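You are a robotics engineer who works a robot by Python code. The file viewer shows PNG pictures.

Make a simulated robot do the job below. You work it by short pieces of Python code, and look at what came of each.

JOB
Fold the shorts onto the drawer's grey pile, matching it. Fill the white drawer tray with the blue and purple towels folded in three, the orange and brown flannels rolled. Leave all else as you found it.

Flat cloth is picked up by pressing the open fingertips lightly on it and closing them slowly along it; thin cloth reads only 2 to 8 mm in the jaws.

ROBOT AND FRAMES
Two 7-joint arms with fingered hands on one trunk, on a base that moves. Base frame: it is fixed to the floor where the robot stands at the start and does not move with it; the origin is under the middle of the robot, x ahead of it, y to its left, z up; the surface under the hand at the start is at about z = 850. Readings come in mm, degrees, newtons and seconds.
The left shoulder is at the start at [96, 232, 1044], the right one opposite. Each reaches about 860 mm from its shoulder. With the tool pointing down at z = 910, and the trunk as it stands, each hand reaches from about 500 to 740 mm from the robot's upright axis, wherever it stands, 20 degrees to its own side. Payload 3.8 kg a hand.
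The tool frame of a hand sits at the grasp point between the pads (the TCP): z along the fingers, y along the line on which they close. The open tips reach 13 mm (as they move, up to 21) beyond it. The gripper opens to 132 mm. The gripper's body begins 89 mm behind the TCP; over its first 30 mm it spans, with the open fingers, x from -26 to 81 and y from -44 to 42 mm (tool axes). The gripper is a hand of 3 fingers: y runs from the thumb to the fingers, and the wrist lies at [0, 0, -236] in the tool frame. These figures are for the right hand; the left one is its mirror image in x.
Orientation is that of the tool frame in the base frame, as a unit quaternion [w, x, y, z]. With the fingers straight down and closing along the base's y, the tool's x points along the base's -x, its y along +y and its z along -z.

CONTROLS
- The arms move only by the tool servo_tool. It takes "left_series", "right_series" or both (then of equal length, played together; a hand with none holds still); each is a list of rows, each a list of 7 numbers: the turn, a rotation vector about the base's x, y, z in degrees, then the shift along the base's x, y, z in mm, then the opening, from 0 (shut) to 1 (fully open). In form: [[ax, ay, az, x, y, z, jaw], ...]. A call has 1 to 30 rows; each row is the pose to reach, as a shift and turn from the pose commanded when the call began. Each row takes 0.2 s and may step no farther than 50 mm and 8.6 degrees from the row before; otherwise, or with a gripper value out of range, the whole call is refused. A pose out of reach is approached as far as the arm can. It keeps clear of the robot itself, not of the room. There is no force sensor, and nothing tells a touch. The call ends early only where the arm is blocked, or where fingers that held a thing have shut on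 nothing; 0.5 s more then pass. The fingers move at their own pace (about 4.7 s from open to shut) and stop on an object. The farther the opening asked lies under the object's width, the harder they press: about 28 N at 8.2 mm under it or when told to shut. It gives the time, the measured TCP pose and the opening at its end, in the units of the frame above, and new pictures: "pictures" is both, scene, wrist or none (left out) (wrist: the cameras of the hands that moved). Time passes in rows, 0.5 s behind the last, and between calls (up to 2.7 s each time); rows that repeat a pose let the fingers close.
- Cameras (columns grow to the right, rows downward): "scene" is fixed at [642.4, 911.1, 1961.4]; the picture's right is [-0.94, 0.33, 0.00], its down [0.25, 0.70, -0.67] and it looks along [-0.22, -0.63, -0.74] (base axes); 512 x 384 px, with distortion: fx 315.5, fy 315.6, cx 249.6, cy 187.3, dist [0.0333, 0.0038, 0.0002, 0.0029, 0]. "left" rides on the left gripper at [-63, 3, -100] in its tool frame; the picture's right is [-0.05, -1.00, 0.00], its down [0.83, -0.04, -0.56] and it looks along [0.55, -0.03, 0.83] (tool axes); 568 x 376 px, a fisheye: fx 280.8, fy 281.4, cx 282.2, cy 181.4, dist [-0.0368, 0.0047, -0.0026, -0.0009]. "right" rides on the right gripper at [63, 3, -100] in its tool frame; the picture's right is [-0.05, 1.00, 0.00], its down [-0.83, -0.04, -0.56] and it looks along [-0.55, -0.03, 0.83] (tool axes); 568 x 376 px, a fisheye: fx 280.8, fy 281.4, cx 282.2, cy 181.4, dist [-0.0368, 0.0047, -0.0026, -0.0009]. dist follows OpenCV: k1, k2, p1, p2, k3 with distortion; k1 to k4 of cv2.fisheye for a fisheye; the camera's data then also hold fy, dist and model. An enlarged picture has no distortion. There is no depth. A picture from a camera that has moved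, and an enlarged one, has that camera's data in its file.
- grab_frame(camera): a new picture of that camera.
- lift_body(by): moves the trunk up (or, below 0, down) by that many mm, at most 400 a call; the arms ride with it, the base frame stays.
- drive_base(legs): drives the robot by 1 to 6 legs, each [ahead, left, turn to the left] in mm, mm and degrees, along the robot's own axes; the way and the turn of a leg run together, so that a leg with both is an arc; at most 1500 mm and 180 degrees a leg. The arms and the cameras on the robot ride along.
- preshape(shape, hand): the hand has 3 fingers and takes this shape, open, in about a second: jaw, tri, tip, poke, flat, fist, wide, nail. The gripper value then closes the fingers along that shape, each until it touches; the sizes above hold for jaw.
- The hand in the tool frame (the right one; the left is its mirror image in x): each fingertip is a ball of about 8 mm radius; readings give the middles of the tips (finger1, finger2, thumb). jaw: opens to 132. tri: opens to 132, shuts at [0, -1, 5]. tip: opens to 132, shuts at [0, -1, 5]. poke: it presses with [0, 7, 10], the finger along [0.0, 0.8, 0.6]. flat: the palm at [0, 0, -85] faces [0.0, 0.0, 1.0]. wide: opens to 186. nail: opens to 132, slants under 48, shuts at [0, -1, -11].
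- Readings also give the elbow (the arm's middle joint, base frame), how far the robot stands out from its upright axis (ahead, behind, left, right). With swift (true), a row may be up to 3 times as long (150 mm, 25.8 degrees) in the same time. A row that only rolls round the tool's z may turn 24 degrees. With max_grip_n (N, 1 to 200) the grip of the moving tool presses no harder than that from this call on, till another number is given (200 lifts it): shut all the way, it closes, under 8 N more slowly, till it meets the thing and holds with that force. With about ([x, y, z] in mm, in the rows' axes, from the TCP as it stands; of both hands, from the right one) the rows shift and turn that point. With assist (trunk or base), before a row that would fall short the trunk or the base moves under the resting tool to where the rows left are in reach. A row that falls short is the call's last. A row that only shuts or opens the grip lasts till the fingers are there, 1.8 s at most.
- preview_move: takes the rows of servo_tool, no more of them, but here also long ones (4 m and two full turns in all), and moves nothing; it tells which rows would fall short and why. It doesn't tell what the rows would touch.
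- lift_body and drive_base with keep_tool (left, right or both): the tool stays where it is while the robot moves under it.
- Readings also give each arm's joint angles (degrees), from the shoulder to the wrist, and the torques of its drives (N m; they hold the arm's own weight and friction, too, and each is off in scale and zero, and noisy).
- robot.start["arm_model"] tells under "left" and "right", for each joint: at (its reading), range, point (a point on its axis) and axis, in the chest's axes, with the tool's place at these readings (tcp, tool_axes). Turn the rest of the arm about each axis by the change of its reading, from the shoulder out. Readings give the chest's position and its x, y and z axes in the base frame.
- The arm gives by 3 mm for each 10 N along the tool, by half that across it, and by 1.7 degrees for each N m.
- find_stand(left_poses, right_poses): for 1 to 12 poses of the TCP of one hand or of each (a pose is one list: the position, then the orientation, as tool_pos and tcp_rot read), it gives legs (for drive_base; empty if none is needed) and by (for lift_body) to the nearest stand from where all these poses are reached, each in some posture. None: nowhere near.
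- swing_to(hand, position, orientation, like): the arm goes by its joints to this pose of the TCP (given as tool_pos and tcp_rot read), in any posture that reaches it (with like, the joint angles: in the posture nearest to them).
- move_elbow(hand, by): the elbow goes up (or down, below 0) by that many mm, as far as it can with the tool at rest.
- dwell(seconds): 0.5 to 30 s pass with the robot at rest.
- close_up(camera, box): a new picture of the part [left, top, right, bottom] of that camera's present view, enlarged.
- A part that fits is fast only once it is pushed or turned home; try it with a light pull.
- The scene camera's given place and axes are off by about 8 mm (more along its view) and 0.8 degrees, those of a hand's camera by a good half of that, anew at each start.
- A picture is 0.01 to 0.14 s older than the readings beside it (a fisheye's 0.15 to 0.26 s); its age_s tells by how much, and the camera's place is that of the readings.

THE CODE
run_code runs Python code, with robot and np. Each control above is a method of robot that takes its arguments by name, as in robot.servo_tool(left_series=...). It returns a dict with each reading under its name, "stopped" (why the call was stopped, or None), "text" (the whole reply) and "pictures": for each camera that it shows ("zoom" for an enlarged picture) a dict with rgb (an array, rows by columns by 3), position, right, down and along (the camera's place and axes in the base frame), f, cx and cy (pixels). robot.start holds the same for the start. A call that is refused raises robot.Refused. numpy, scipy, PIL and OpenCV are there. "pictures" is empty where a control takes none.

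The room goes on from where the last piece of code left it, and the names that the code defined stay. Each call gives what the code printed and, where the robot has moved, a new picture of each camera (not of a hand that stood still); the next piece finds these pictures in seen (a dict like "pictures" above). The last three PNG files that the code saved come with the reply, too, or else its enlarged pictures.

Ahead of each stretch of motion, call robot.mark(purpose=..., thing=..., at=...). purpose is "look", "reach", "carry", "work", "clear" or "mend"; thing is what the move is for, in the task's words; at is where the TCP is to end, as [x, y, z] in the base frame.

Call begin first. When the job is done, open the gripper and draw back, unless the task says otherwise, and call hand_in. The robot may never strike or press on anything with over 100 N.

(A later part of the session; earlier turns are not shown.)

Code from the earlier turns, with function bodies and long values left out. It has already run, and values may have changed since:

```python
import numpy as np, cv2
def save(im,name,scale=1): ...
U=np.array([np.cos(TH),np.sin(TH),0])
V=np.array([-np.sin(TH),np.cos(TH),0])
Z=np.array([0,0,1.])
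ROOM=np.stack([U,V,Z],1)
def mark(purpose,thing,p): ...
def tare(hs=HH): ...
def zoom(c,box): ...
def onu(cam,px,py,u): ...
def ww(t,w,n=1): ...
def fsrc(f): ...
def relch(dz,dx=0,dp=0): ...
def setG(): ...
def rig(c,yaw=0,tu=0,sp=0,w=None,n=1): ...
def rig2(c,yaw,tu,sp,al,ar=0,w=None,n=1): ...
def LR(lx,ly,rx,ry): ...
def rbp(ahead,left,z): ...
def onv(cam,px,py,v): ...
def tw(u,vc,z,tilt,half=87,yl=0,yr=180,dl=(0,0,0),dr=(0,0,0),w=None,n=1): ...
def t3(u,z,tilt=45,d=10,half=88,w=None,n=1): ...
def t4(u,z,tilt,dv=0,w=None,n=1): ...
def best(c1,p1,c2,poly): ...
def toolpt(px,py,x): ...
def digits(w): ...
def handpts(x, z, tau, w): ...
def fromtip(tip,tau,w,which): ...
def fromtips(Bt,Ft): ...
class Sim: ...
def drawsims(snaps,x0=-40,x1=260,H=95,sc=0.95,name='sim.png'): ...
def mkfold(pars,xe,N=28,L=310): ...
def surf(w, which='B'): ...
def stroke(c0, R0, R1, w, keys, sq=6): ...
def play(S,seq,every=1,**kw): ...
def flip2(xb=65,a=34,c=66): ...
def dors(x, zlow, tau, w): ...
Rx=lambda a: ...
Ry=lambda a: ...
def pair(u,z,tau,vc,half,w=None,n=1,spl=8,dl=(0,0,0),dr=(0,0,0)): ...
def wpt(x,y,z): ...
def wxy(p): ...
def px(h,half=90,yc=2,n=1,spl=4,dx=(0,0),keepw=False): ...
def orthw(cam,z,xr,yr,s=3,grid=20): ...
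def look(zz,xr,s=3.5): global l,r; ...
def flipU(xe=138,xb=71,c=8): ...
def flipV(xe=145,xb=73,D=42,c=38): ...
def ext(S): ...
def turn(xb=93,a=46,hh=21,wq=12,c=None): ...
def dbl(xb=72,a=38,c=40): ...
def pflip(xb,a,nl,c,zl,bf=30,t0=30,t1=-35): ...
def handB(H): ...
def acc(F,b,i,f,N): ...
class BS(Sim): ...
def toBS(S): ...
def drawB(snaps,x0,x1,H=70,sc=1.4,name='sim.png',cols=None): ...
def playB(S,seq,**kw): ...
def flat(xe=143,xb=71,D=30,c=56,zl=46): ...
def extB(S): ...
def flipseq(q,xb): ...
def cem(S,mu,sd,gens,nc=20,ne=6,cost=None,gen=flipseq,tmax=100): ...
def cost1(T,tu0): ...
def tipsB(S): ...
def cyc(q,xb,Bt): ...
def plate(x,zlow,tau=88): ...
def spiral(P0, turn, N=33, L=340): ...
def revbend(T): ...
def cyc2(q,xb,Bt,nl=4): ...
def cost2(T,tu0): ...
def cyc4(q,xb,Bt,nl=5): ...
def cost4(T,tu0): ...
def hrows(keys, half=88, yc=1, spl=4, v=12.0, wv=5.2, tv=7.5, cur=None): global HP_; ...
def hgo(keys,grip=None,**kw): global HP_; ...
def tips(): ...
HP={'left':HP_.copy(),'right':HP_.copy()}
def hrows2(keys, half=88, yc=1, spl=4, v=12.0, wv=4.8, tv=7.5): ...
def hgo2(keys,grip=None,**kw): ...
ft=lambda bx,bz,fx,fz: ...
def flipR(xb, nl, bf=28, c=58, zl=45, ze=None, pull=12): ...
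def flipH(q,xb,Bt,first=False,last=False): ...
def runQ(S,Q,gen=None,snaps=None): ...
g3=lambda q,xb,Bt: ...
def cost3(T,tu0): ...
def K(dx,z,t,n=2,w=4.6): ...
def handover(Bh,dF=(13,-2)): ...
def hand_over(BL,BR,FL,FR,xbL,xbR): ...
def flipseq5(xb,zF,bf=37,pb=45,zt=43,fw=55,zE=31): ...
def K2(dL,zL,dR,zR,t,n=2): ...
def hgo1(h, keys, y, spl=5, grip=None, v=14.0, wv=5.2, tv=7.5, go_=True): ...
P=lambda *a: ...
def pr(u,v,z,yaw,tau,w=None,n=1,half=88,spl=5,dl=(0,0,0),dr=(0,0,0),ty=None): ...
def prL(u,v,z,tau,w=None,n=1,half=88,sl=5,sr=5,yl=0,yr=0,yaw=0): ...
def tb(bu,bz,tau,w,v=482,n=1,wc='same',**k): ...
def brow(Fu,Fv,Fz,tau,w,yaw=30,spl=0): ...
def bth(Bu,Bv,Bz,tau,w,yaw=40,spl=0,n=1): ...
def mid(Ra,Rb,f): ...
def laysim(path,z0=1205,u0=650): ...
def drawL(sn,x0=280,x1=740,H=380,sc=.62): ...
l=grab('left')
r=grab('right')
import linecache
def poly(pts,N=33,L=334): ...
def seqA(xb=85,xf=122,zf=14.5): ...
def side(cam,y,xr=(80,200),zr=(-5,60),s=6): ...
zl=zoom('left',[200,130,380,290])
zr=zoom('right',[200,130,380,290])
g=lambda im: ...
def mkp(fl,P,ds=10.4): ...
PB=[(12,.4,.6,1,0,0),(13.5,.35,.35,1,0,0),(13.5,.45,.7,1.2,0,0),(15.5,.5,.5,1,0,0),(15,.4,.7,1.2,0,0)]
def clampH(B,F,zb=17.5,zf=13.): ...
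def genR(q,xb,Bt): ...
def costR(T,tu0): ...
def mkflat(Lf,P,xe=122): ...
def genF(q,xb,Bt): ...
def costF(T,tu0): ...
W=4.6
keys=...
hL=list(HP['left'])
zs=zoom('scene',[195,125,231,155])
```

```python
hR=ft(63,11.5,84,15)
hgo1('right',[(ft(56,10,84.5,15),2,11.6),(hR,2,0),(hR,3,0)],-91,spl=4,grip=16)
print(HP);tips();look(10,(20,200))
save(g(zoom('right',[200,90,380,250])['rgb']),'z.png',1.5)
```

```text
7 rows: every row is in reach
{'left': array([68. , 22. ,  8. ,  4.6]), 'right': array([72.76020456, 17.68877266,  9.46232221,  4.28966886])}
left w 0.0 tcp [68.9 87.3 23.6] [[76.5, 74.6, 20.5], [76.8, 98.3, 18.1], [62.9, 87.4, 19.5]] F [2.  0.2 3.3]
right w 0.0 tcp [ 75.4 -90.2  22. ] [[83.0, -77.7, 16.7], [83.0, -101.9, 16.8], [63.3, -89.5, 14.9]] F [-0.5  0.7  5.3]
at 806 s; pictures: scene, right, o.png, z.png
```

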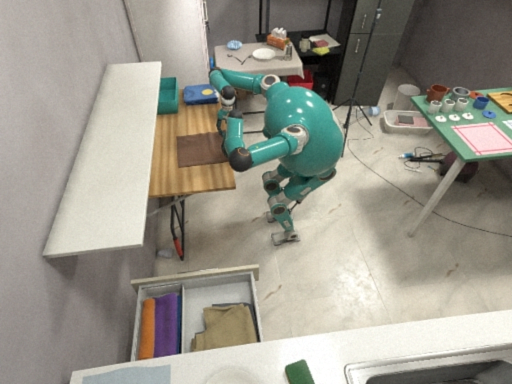

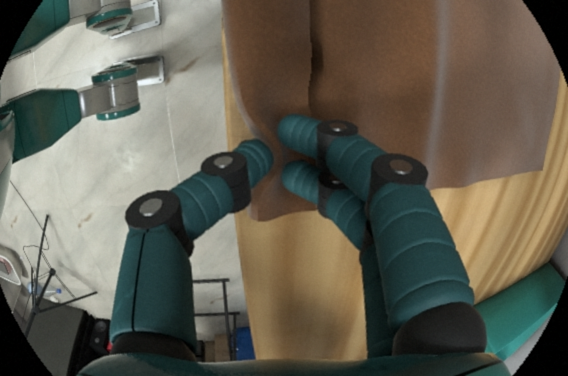

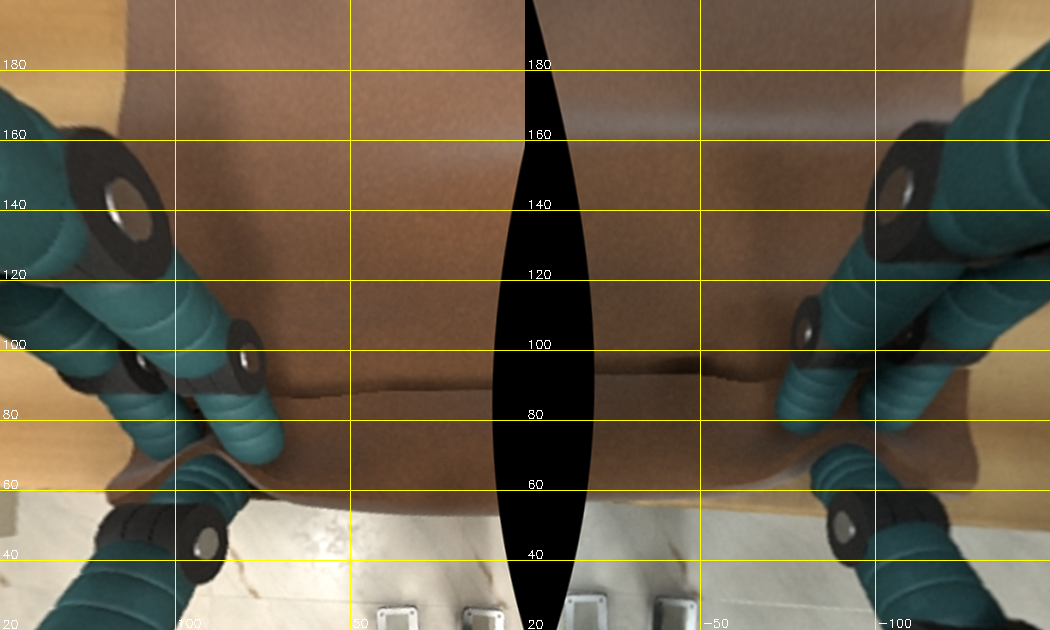

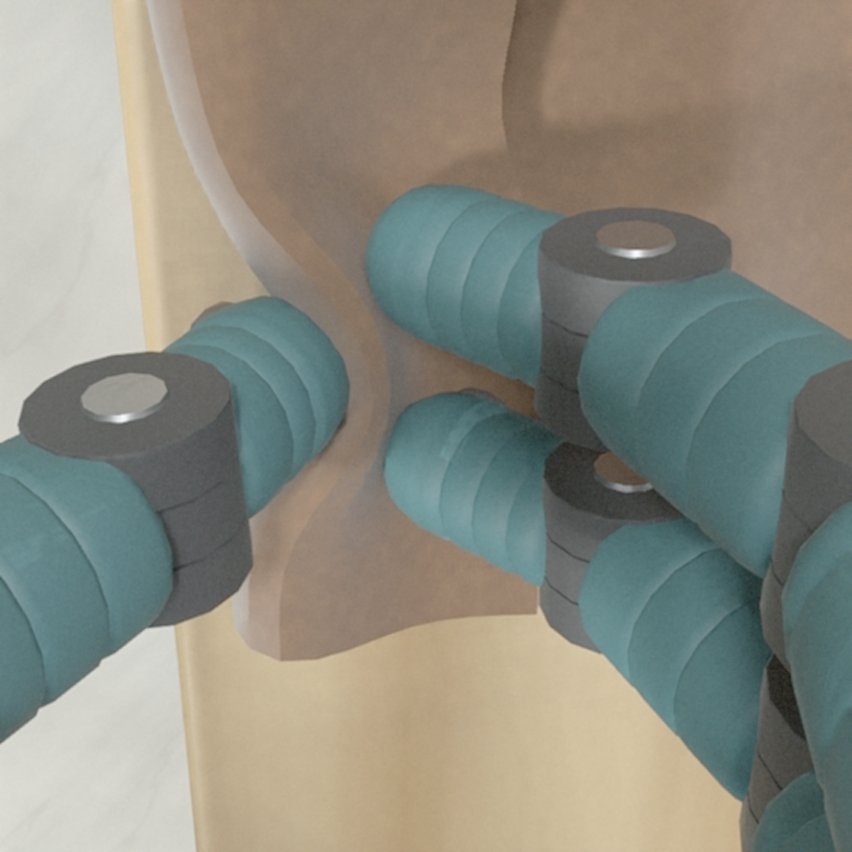

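```python
def mkpin(fl,ap=6):
    c=np.array([73.,13.]);return poly([(83+fl,6.2),(82,6.3),(77,8.5),(75.2,13),(75.5,13+ap*.7),(73,15+ap),(70.5,13+ap*.7),(70.8,13),(70,6),(73,2.3),(80,2),(500,2)],33,334)
Sp=BS(PB*3,334,33)
for i in range(15): Sp.X[i]=mkpin([8,12,17][i//5],[7,6,5][i//5])
h0=ft(61.5,12,84.5,15);Sp.H=np.tile(h0,(15,1)).astype(float);Sp.go(h0[:3]+[0],.4);print(ext(Sp),Sp.H[:,3].round(1))
def genF(q,xb,Bt):
    d1,z1,t1,d2,z2,t2,d3,z3,d4,z4,dB,zB,dB2=q;xm=73
    cl=lambda t:float(np.clip(t,-38,20))
    B=(xm+d4+dB,max(zB,20))
    return [((xm+d1,max(z1,20),cl(t1),0),.25),((xm+d2,max(z2,24),cl(t2),0),.25),((xm+d3,max(z3,26),-38,0),.2),((xm+d4,max(z4,24.5),-38,0),.2),
      (fromtips(B,(B[0]+36,15)),.3),(fromtips((B[0]+dB2,B[1]),(B[0]+40,B[1]+14)),.25)]
def costF(T,tu0):
    tu=T.turn();loop=334-(T.X[:,-1,0]-T.X[:,0,0]);Bt,_=tipsB(T);xb,xf,H=extB(T)
    return np.maximum(0,340-tu)*.5+.4*np.maximum(0,loop-90)+.05*revbend(T)+.4*np.maximum(0,T.X[:,0,0]+4-Bt[:,0])
muF=[2,38,-5, 18,41,-26, 38,34, 48,25, -9,21,0]
sdF=[4,4,6, 5,4,6, 5,4, 5,1, 3,1,2]
muF,sdF=cem(Sp,muF,sdF,12,nc=20,ne=15,cost=costF,gen=genF,tmax=80)
print(muF.round(1))
sn=[];S=runQ(Sp.copy(),[muF]*15,gen=genF,snaps=sn);drawB([Sp]+sn,55,155,H=65,sc=1.05);print(S.turn().round(),(334-(S.X[:,-1,0]-S.X[:,0,0])).round(),ext(S))
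```

```text
[(69, 92, 25, 356), (69, 92, 25, 356), (69, 92, 25, 356), (69, 92, 25, 356), (69, 92, 25, 356), (69, 95, 24, 354), (69, 95, 24, 354), (69, 95, 24, 354), (69, 95, 24, 354), (69, 95, 24, 354), (66, 102, 18, 352), (65, 101, 18, 352), (66, 102, 18, 351), (65, 102, 18, 351), (65, 102, 18, 352)] [0.9 1.  0.9 1.  0.9 1.2 1.2 1.2 1.4 1.2 5.9 5.8 5.9 5.9 5.9]
0 mean-cand 3 best 1 med 4 6
1 mean-cand 1 best 0 med 2 11
2 mean-cand 2 best 2 med 3 16
3 mean-cand 2 best 1 med 3 22
4 mean-cand 1 best 1 med 2 27
5 mean-cand 8 best 2 med 9 33
6 mean-cand 0 best 0 med 1 39
7 mean-cand 0 best 0 med 0 44
8 mean-cand 8 best 2 med 8 50
9 mean-cand 2 best 1 med 2 55
10 mean-cand 9 best 1 med 2 60
11 mean-cand 0 best 0 med 1 65
[  5.4  37.6  -6.7  14.9  37.7 -26.5  31.1  34.3  40.2  24.2  -6.7  23.2
   2.6]
[362. 360. 360. 361. 360. 362. 360. 363. 361. 360. 364. 368. 366. 369.
 368.] [85. 87. 90. 84. 94. 84. 87. 84. 84. 85. 80. 81. 80. 81. 80.] [(92, 135, 17, 352), (93, 136, 18, 351), (92, 137, 19, 352), (92, 135, 19, 353), (92, 137, 20, 352), (92, 135, 18, 352), (92, 136, 19, 352), (92, 135, 19, 353), (92, 135, 20, 353), (92, 135, 19, 352), (89, 129, 16, 352), (89, 131, 18, 352), (89, 130, 17, 351), (89, 130, 18, 351), (89, 130, 17, 351)]
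at 806 s; pictures: sim.png
```

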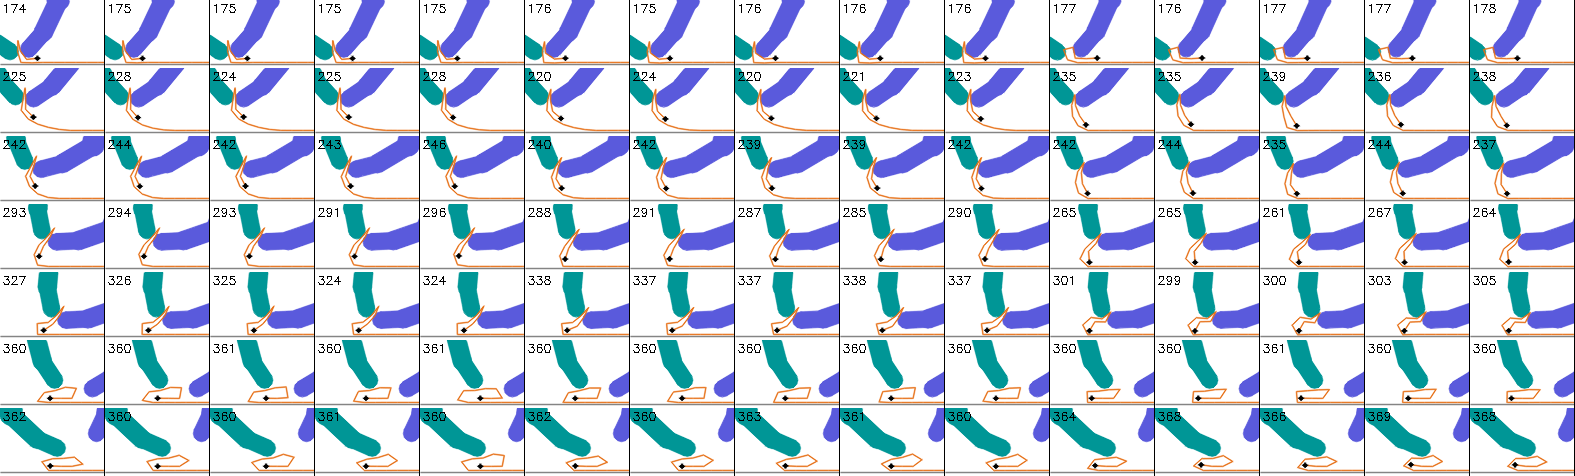

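```python
xL,xR=64,68
mark('work','brown flannel',tuple(wpt(113,-91,28)))
keys=[K2(3,29,3,28,3,1),K2(3,38,2,38,-6,2),K2(15,39,15,39,-24,3),K2(32,35,32,35,-36,2),K2(45,26,45,26,-38,2)]
hgo2(keys,half=90,yc=-2,spl=5)
tips();look(18,(40,200))
zl=zoom('left',[200,130,380,290]);zr=zoom('right',[200,130,380,290])
save(np.hstack([side(zl,116,(60,180)),side(zr,-124,(60,180))]),'a.png',1)
save(np.hstack([g(l['rgb']),g(r['rgb'])]),'h.png',1.5)
```

```text
Traceback (most recent call last):
  File "code386", line 2, in <module>
    mark('work','brown flannel',tuple(wpt(113,-91,28)))
    ~~~~^^^^^^^^^^^^^^^^^^^^^^^^^^^^^^^^^^^^^^^^^^^^^^^
  File "code9", line 21, in mark
    def mark(purpose,thing,p): robot.mark(purpose=purpose,thing=thing,at=[float(x) for x in W(*p)])
                                                                                            ~^^^^
TypeError: 'float' object is not callable
at 806 s; pictures: none, as the robot has not moved
```

```python
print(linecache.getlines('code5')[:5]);print(U,V,Z)
def W(u,v,z): return ROOM@np.array([u,v,z],float)
print(W(1,2,3),U*1+V*2+Z*3)
xL,xR=64,68
mark('work','brown flannel',tuple(wpt(113,-91,28)))
keys=[K2(3,29,3,28,3,1),K2(3,38,2,38,-6,2),K2(15,39,15,39,-24,3),K2(32,35,32,35,-36,2),K2(45,26,45,26,-38,2)]
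hgo2(keys,half=90,yc=-2,spl=5)
tips();look(18,(40,200))
zl=zoom('left',[200,130,380,290]);zr=zoom('right',[200,130,380,290])
save(np.hstack([side(zl,116,(60,180)),side(zr,-124,(60,180))]),'a.png',1)
save(np.hstack([g(l['rgb']),g(r['rgb'])]),'h.png',1.5)
```

```text
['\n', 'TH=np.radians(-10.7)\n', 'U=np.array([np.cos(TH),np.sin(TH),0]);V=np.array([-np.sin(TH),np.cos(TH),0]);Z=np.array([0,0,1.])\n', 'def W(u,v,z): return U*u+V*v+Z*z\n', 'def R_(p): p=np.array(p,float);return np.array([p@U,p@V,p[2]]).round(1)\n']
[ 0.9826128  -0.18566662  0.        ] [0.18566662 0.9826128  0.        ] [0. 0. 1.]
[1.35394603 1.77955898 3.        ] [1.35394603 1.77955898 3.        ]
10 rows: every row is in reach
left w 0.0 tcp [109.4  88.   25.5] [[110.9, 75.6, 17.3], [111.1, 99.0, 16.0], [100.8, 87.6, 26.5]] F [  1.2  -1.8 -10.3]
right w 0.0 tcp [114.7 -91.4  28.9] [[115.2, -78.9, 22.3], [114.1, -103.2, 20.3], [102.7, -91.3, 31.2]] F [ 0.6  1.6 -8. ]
at 808 s; pictures: scene, right, left, o.png, a.png, h.png
```

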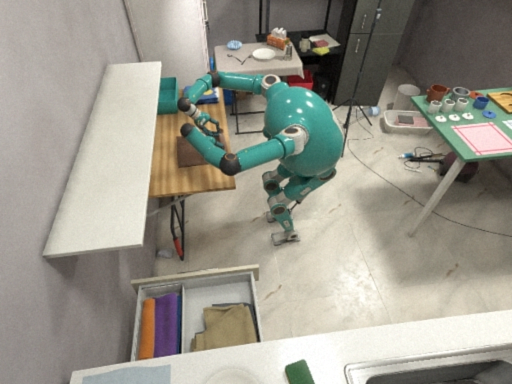

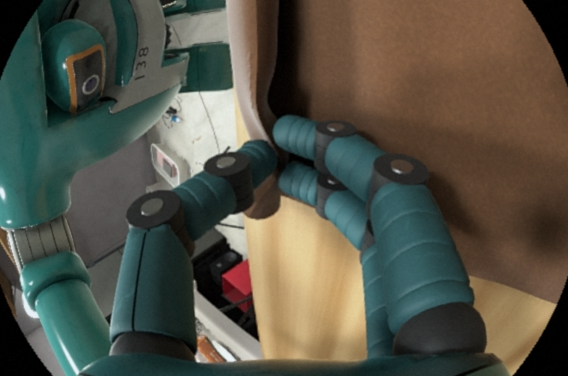

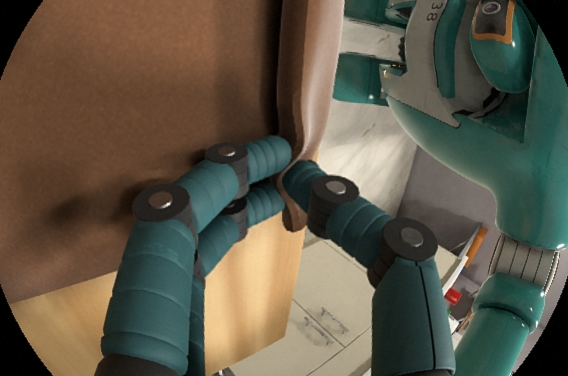

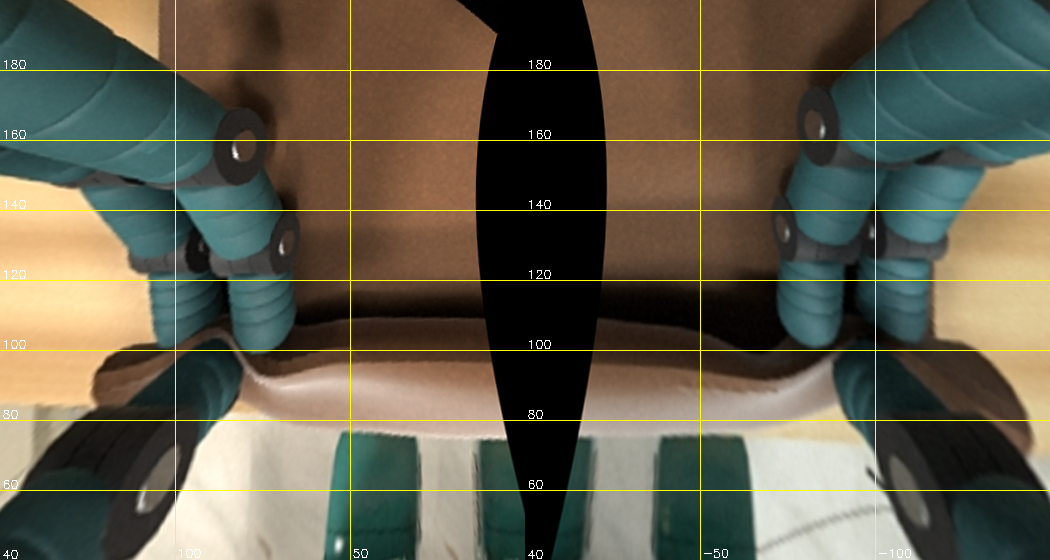

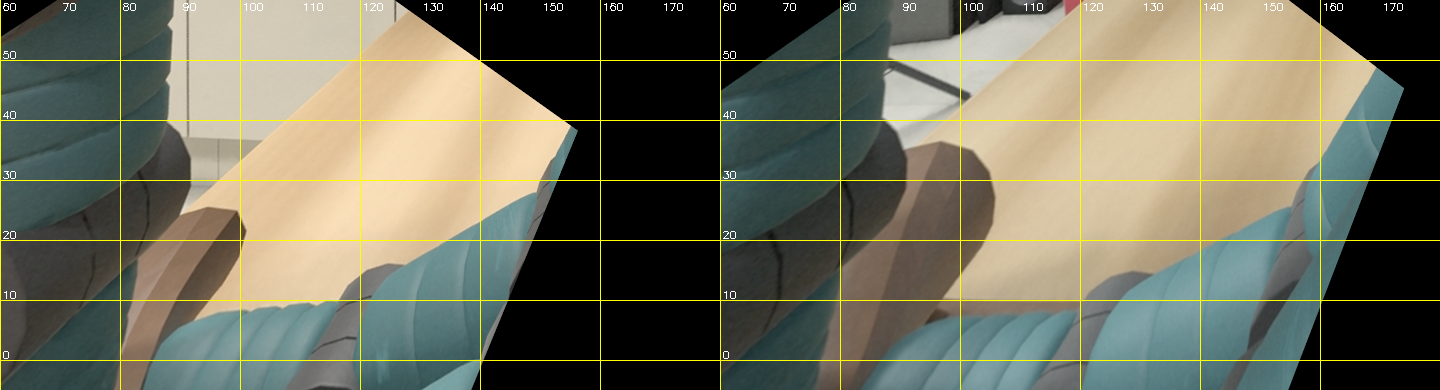

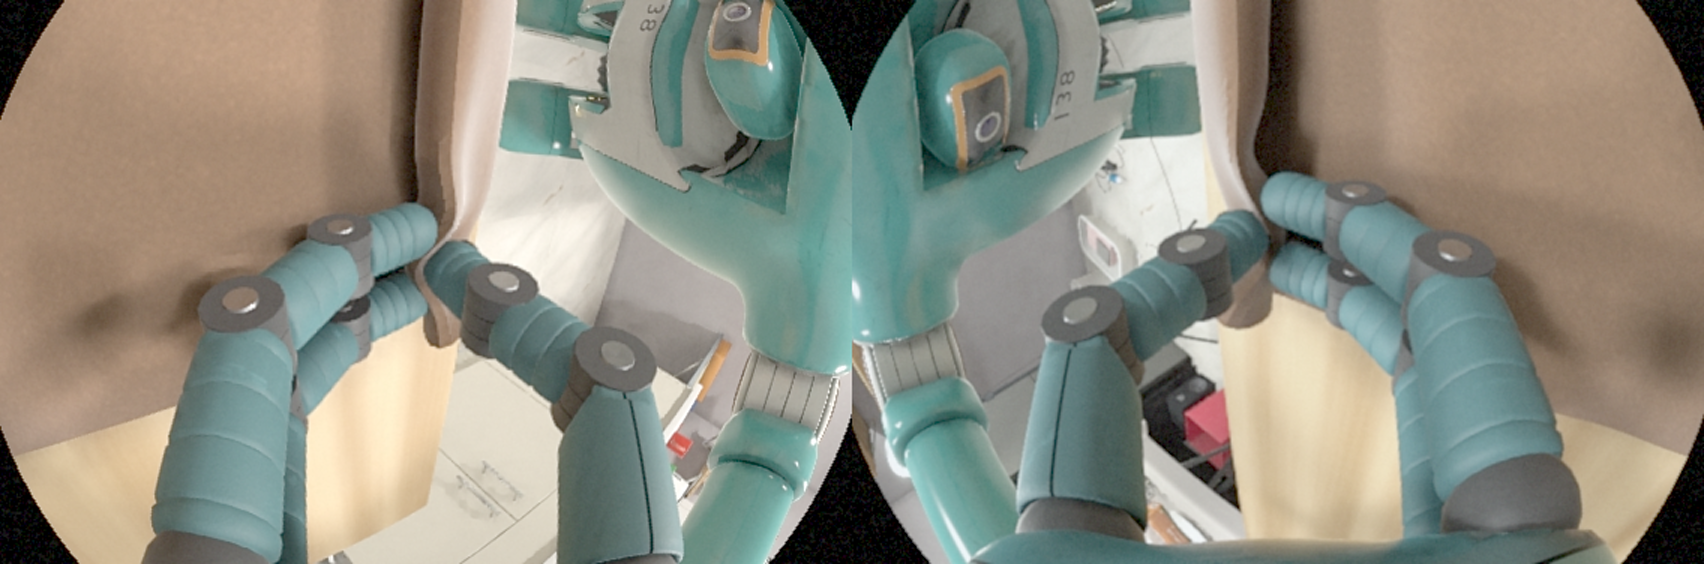

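```python
BL=np.array([103,21.]);BR=np.array([105,21.])
keys=[(ft(*BL+[-1,3.5],*BL+[23,-6]),ft(*BR+[-1,4],*BR+[23,-6]),3,14),
      (ft(*BL,*BL+[36,-5]),ft(*BR,*BR+[36,-5]),2),
      (fromtip(BL,12,21,'B'),fromtip(BR,12,21,'B'),2),
      (fromtip(BL,27,14,'B'),fromtip(BR,27,14,'B'),2)]
hgo2(keys,half=89,yc=-2,spl=5)
print(HP);tips();look(14,(40,200))
zs=zoom('scene',[195,135,235,170]);save(g(zs['rgb']),'z.png',1.6)
```

```text
11 rows: every row is in reach
{'left': array([114.76764388,  32.0463821 ,  27.        ,  14.        ]), 'right': array([116.76764388,  32.0463821 ,  27.        ,  14.        ])}
left w 13.5 tcp [115.4  87.   31.4] [[130.7, 74.9, 34.1], [132.6, 98.8, 33.3], [104.0, 86.3, 21.6]] F [-0.2  2.7  0.7]
right w 13.8 tcp [119.2 -90.2  34.4] [[132.5, -77.7, 37.7], [134.1, -101.4, 35.7], [110.0, -90.5, 26.8]] F [-1.8 -1.1  2.2]
at 811 s; pictures: scene, right, left, o.png, z.png
```

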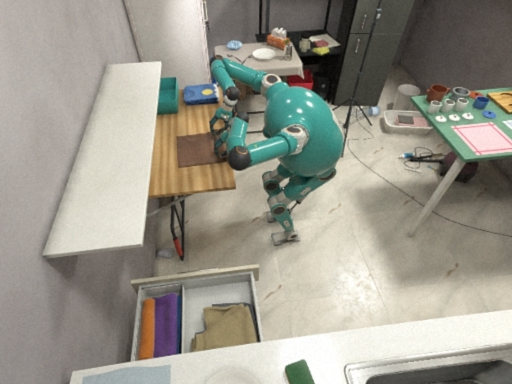

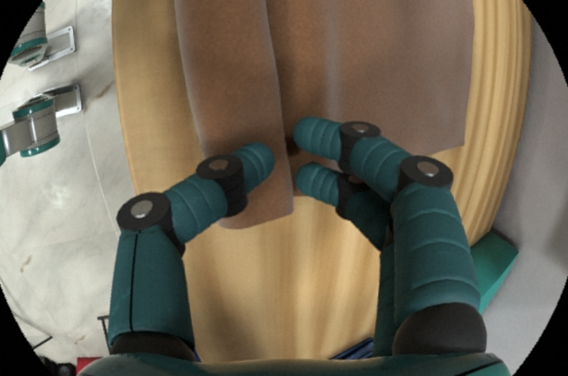

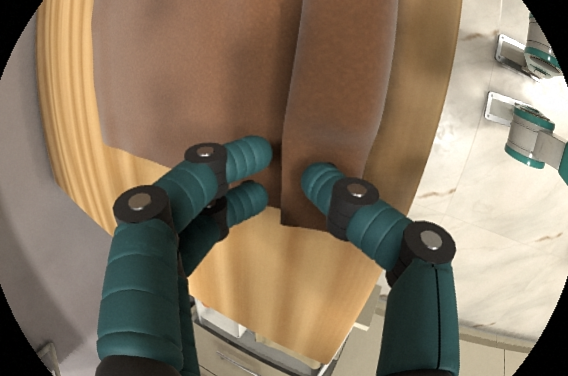

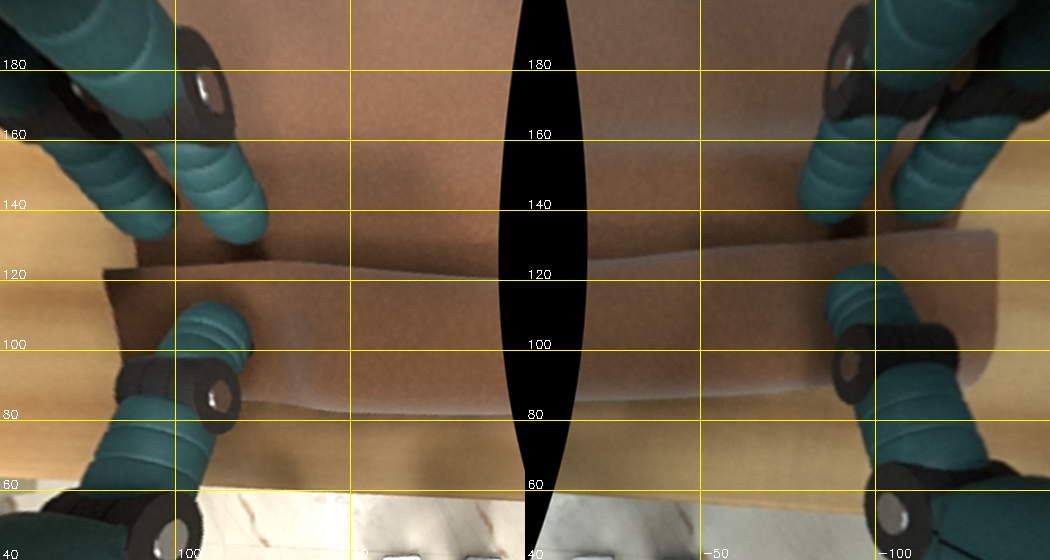

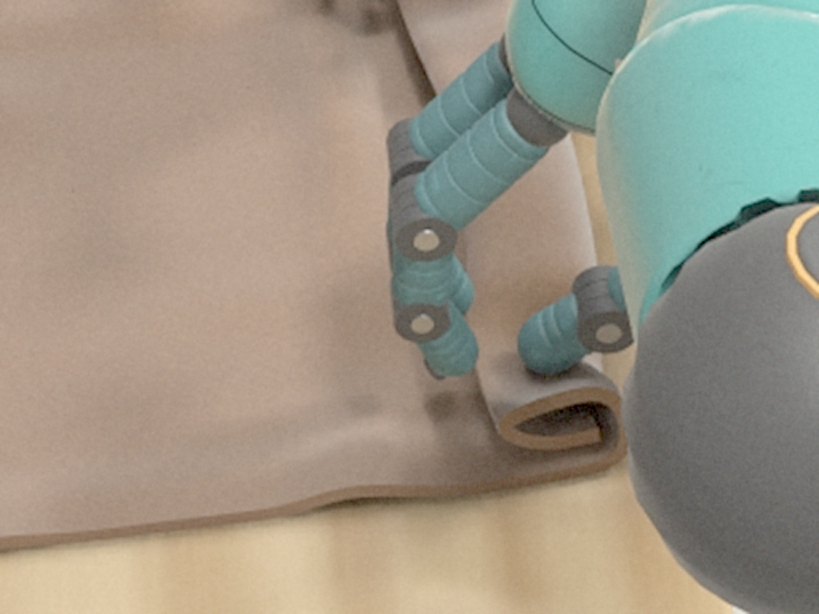

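```python
FL=np.array([113,19.]);FR=np.array([117,19.])
keys=hand_over(BL,BR,FL,FR,84,87)
keys[0]=(fromtip(BL,27,0,'B'),fromtip(BR,27,0,'B'),3,0)
hgo2(keys,half=89,yc=-2,spl=4,grip=16)
print(HP);tips();look(14,(40,200))
zs=zoom('scene',[195,135,235,170]);save(g(zs['rgb']),'z.png',1.6)
```

```text
18 rows: every row is in reach
{'left': array([90.48068927, 18.38303612, 13.09189306, 27.14748011]), 'right': array([94.00270503, 18.38809785, 12.80426607, 28.12205669])}
left w 27.0 tcp [91.2 87.2 18.2] [[113.6, 74.3, 19.1], [114.8, 99.2, 16.5], [69.5, 86.4, 10.0]] F [ 1.3 -1.4 -1.6]
right w 27.5 tcp [ 96.2 -89.2  21.4] [[117.9, -76.6, 22.1], [119.0, -100.9, 20.3], [75.1, -88.1, 13.0]] F [-2.2 -1.8  2.8]
at 815 s; pictures: scene, right, left, o.png, z.png
```

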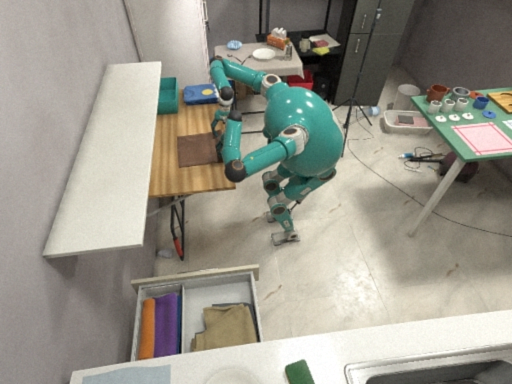

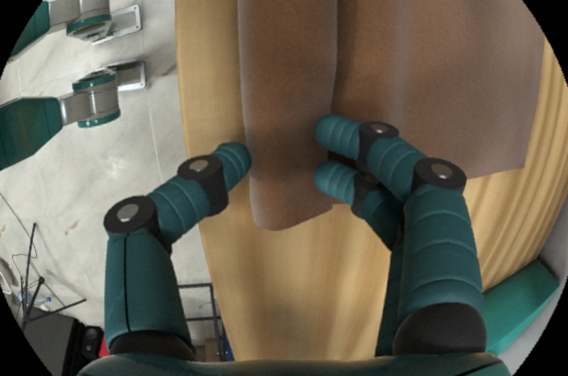

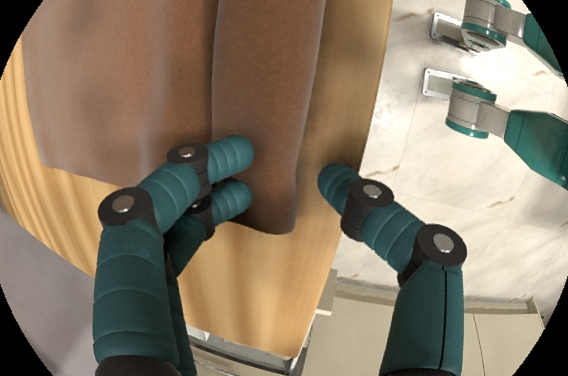

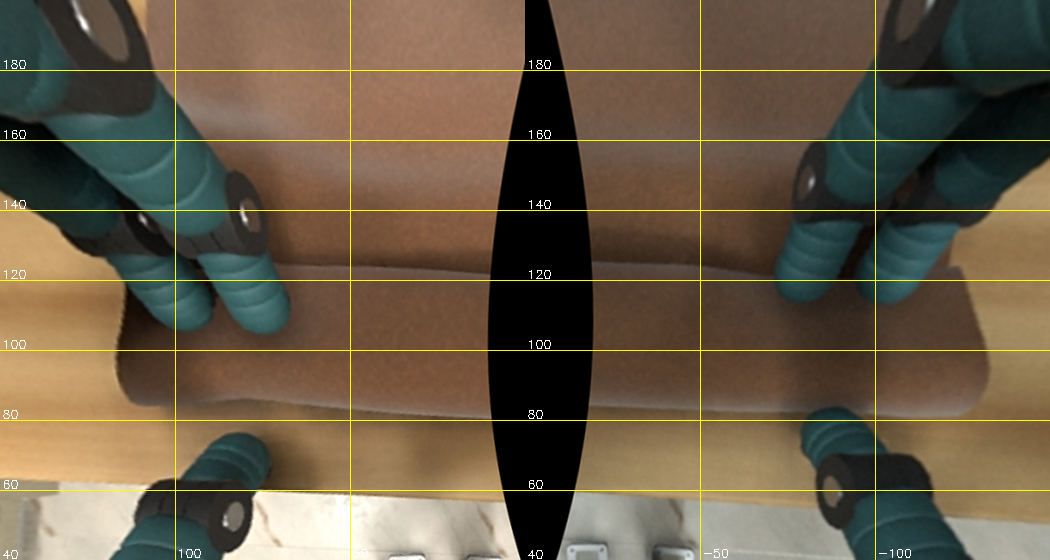

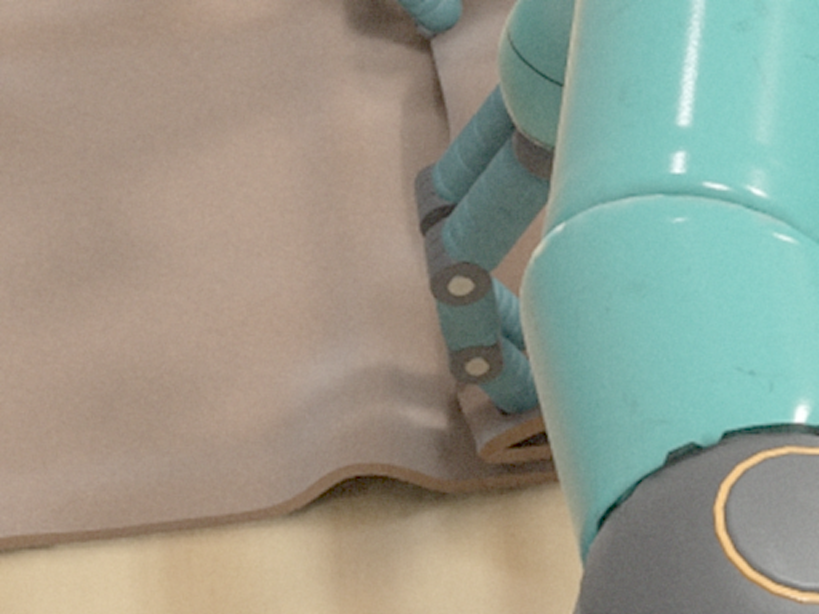

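```python
def mkcore(xb,w=40): return poly([(xb+8,6.2),(xb+w-7,6.2),(xb+w-2,9),(xb+w-6,12.3),(xb+w-16,13),(xb+8,17),(xb+2,11),(xb+3,5),(xb+9,2),(500,2)],33,326)
Sc=BS(PB*3,326,33);offs=np.repeat([29,33,36],5)
for i in range(15): Sc.X[i]=mkcore(85)
Sc.H=np.array([ft(71,9,85+o,26) for o in offs],float);Sc.go([ft(71,9,85+o,19) for o in offs],.4)
def flip3(S,Fx,path,dF=1,rel=(-10,26.5)):
    sn=[S.copy()];H=np.array([ft(f-dF-20,10.5,f-dF,18.8) for f in Fx]);H[:,3]=0;S.go(H,.6);sn.append(S.copy());x0=H[:,0]
    for d,z,t in path: S.go([[x+d,z,t,0] for x in x0],.22);sn.append(S.copy())
    S.go([ft(x+d+rel[0]-2,rel[1]+2,x+d+rel[0]+24,rel[1]-10) for x in x0],.2);S.go([ft(x+d+rel[0],rel[1],x+d+rel[0]+36,rel[1]-6) for x in x0],.2);S.go([fromtip((x+d+rel[0],rel[1]),20,18,'B') for x in x0],.3);sn.append(S.copy())
    return sn
P3=[(-7,31,8),(6,39,-6),(22,41,-19),(36,38,-30),(48,34,-35),(58,27,-37)]
S=Sc.copy();sn=flip3(S,85+offs,P3);drawB([sn[i] for i in (0,1,2,4,6,7,8)],75,180,H=65,sc=1.0);print(S.turn().round(),ext(S))
```

```text
[540. 541. 557. 557. 557. 541. 533. 557. 555. 559. 540. 369. 557. 356.
 553.] [(121, 169, 20, 336), (123, 175, 20, 333), (124, 174, 20, 334), (124, 175, 20, 334), (123, 174, 20, 333), (125, 173, 20, 340), (129, 182, 21, 335), (129, 180, 21, 337), (129, 182, 21, 335), (129, 182, 21, 334), (129, 176, 20, 344), (132, 187, 38, 337), (132, 184, 20, 339), (130, 183, 43, 336), (131, 186, 22, 337)]
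at 815 s; pictures: sim.png
```

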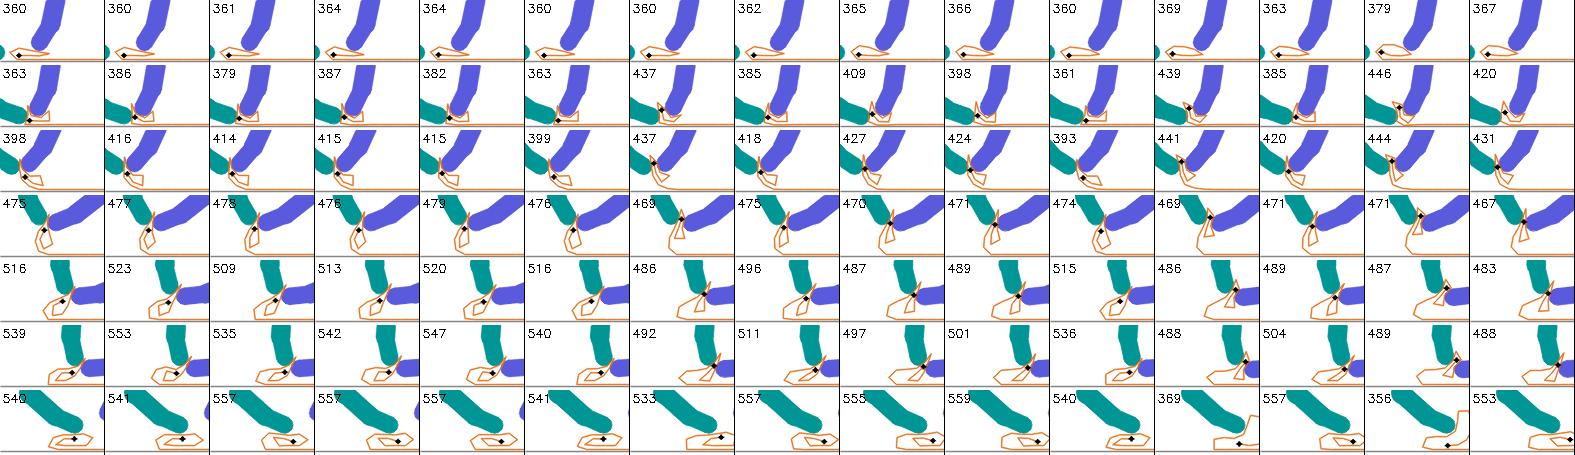

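```python
hL=list(HP['left'])
keys=[(hL,ft(69,15,116,30),1),(hL,ft(65,14,109,29),1),(hL,ft(66,9,109,18.8),2)]
hgo2(keys,half=89,yc=-2,spl=4)
tips();look(14,(40,200))
```

```text
4 rows: every row is in reach
left w 27.2 tcp [90.9 87.3 18.1] [[113.3, 74.4, 18.8], [112.7, 98.8, 17.2], [69.2, 86.5, 10.0]] F [ 1.3 -1.8 -2.6]
right w 27.8 tcp [ 89.1 -90.4  21.4] [[110.9, -78.0, 22.1], [111.9, -102.2, 20.4], [68.0, -89.3, 13.0]] F [-0.7 -1.4  2.9]
at 816 s; pictures: scene, right, o.png
```

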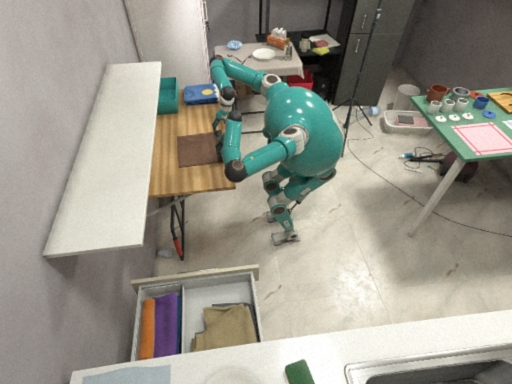

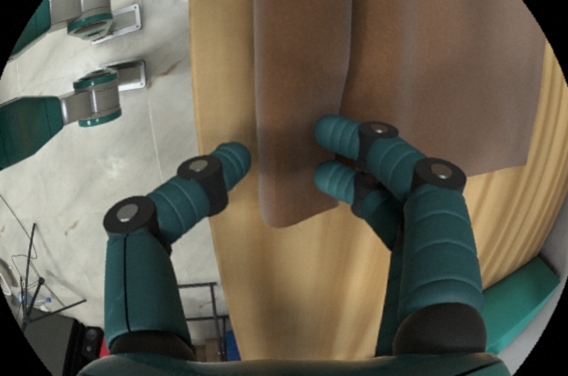

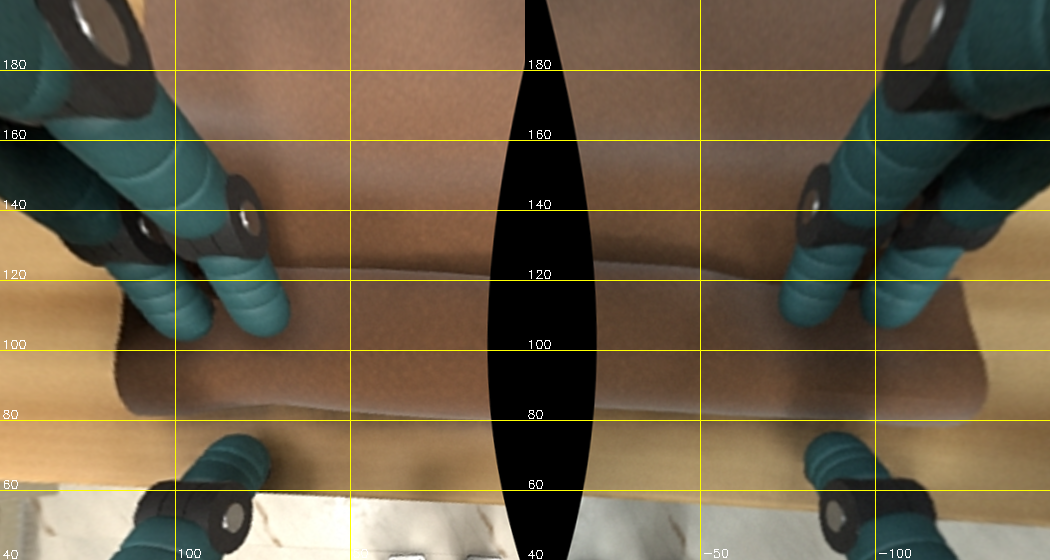

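```python
hL=ft(92,10.5,112,18.8);hR=ft(88,10.5,108,18.8)
hgo2([(hL,hR,6,'close'),(hL,hR,2,0)],half=89,yc=-2,spl=5,grip=16)
print(HP);tips();look(16,(40,200))
save(np.hstack([g(l['rgb']),g(r['rgb'])]),'h.png',1.5)
```

```text
8 rows: every row is in reach
{'left': array([100.27513496,  18.80630131,  22.53845004,   4.65386801]), 'right': array([96.27513496, 18.80630131, 22.53845004,  4.65386801])}
left w 0.0 tcp [101.   87.2  19.3] [[108.6, 74.3, 16.1], [112.5, 98.7, 16.1], [93.1, 86.6, 10.6]] F [ 3.  -2.8 -2.5]
right w 0.0 tcp [ 98.8 -90.1  23. ] [[107.6, -77.4, 20.0], [109.6, -101.4, 18.9], [87.7, -89.0, 13.1]] F [-0.4 -0.5  5.2]
at 818 s; pictures: scene, right, left, o.png, h.png
```

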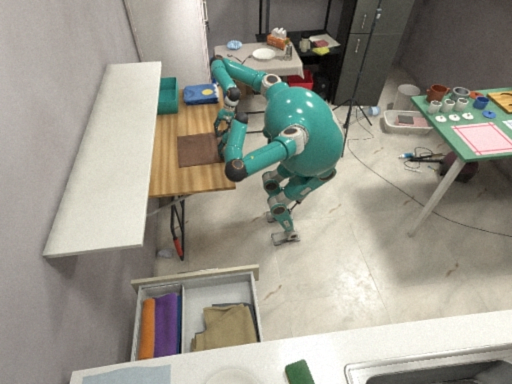

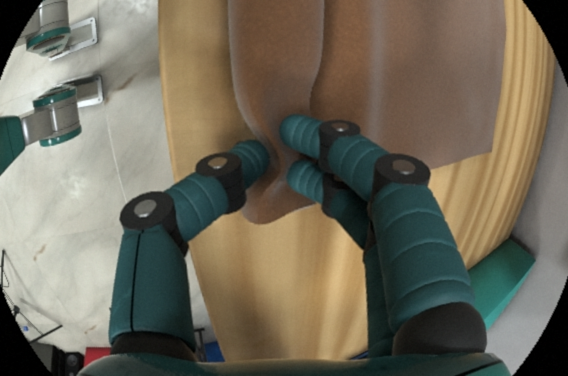

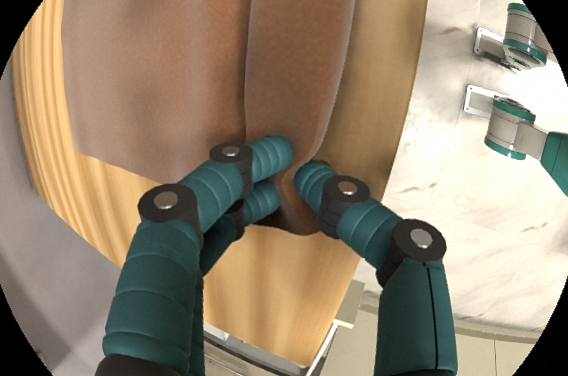

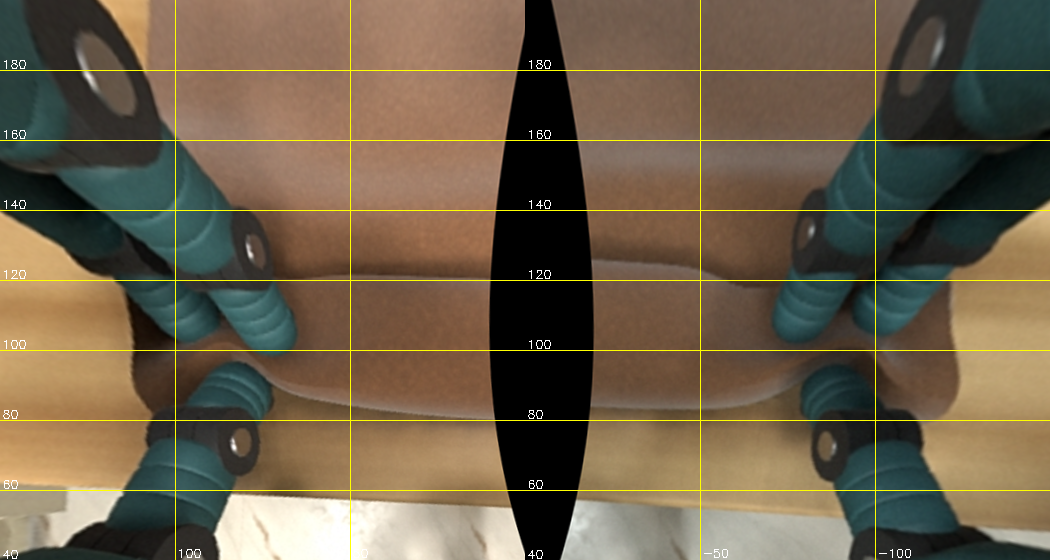

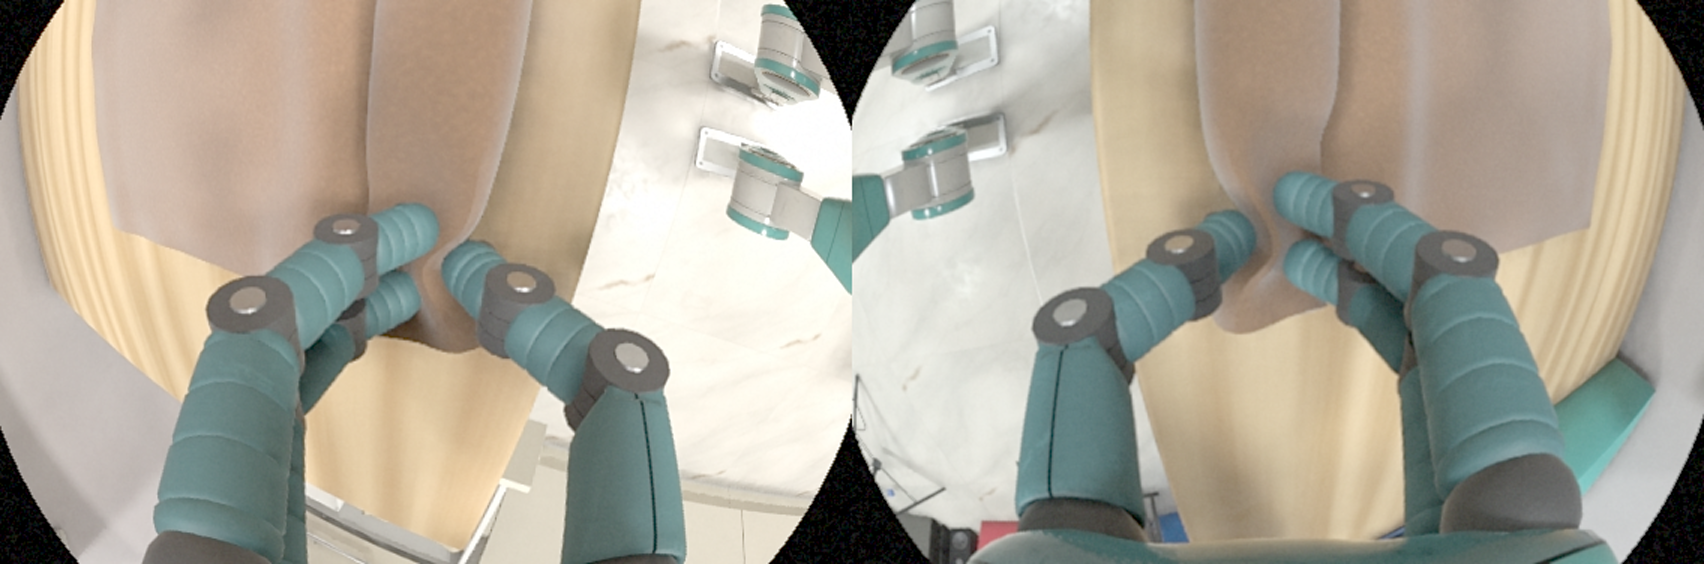

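```python
xL,xR=97,96
mark('work','brown flannel',tuple(wpt(151,-91,30)))
keys=[K(-7,31,8),K(5,39,-6),K(21,41,-19),K(35,38,-30),K(46,34,-35),K(55,27,-37)]
hgo2(keys,half=90,yc=-2,spl=5)
print(HP);tips();look(22,(70,230))
zl=zoom('left',[200,130,380,290]);zr=zoom('right',[200,130,380,290])
save(np.hstack([side(zl,116,(90,210)),side(zr,-124,(90,210))]),'a.png',1)
save(np.hstack([g(l['rgb']),g(r['rgb'])]),'h.png',1.5)
```

```text
12 rows: every row is in reach
{'left': array([152. ,  27. , -37. ,   4.6]), 'right': array([151. ,  27. , -37. ,   4.6])}
left w 0.0 tcp [152.6  88.5  26.4] [[153.8, 75.9, 20.5], [152.7, 100.4, 18.4], [143.4, 87.8, 29.2]] F [  2.4  -3.7 -12.2]
right w 0.0 tcp [152.8 -91.   30.1] [[154.0, -78.0, 23.5], [153.5, -102.1, 22.0], [141.2, -90.5, 33.8]] F [-1.5  2.  -8.5]
at 821 s; pictures: scene, right, left, o.png, a.png, h.png
```

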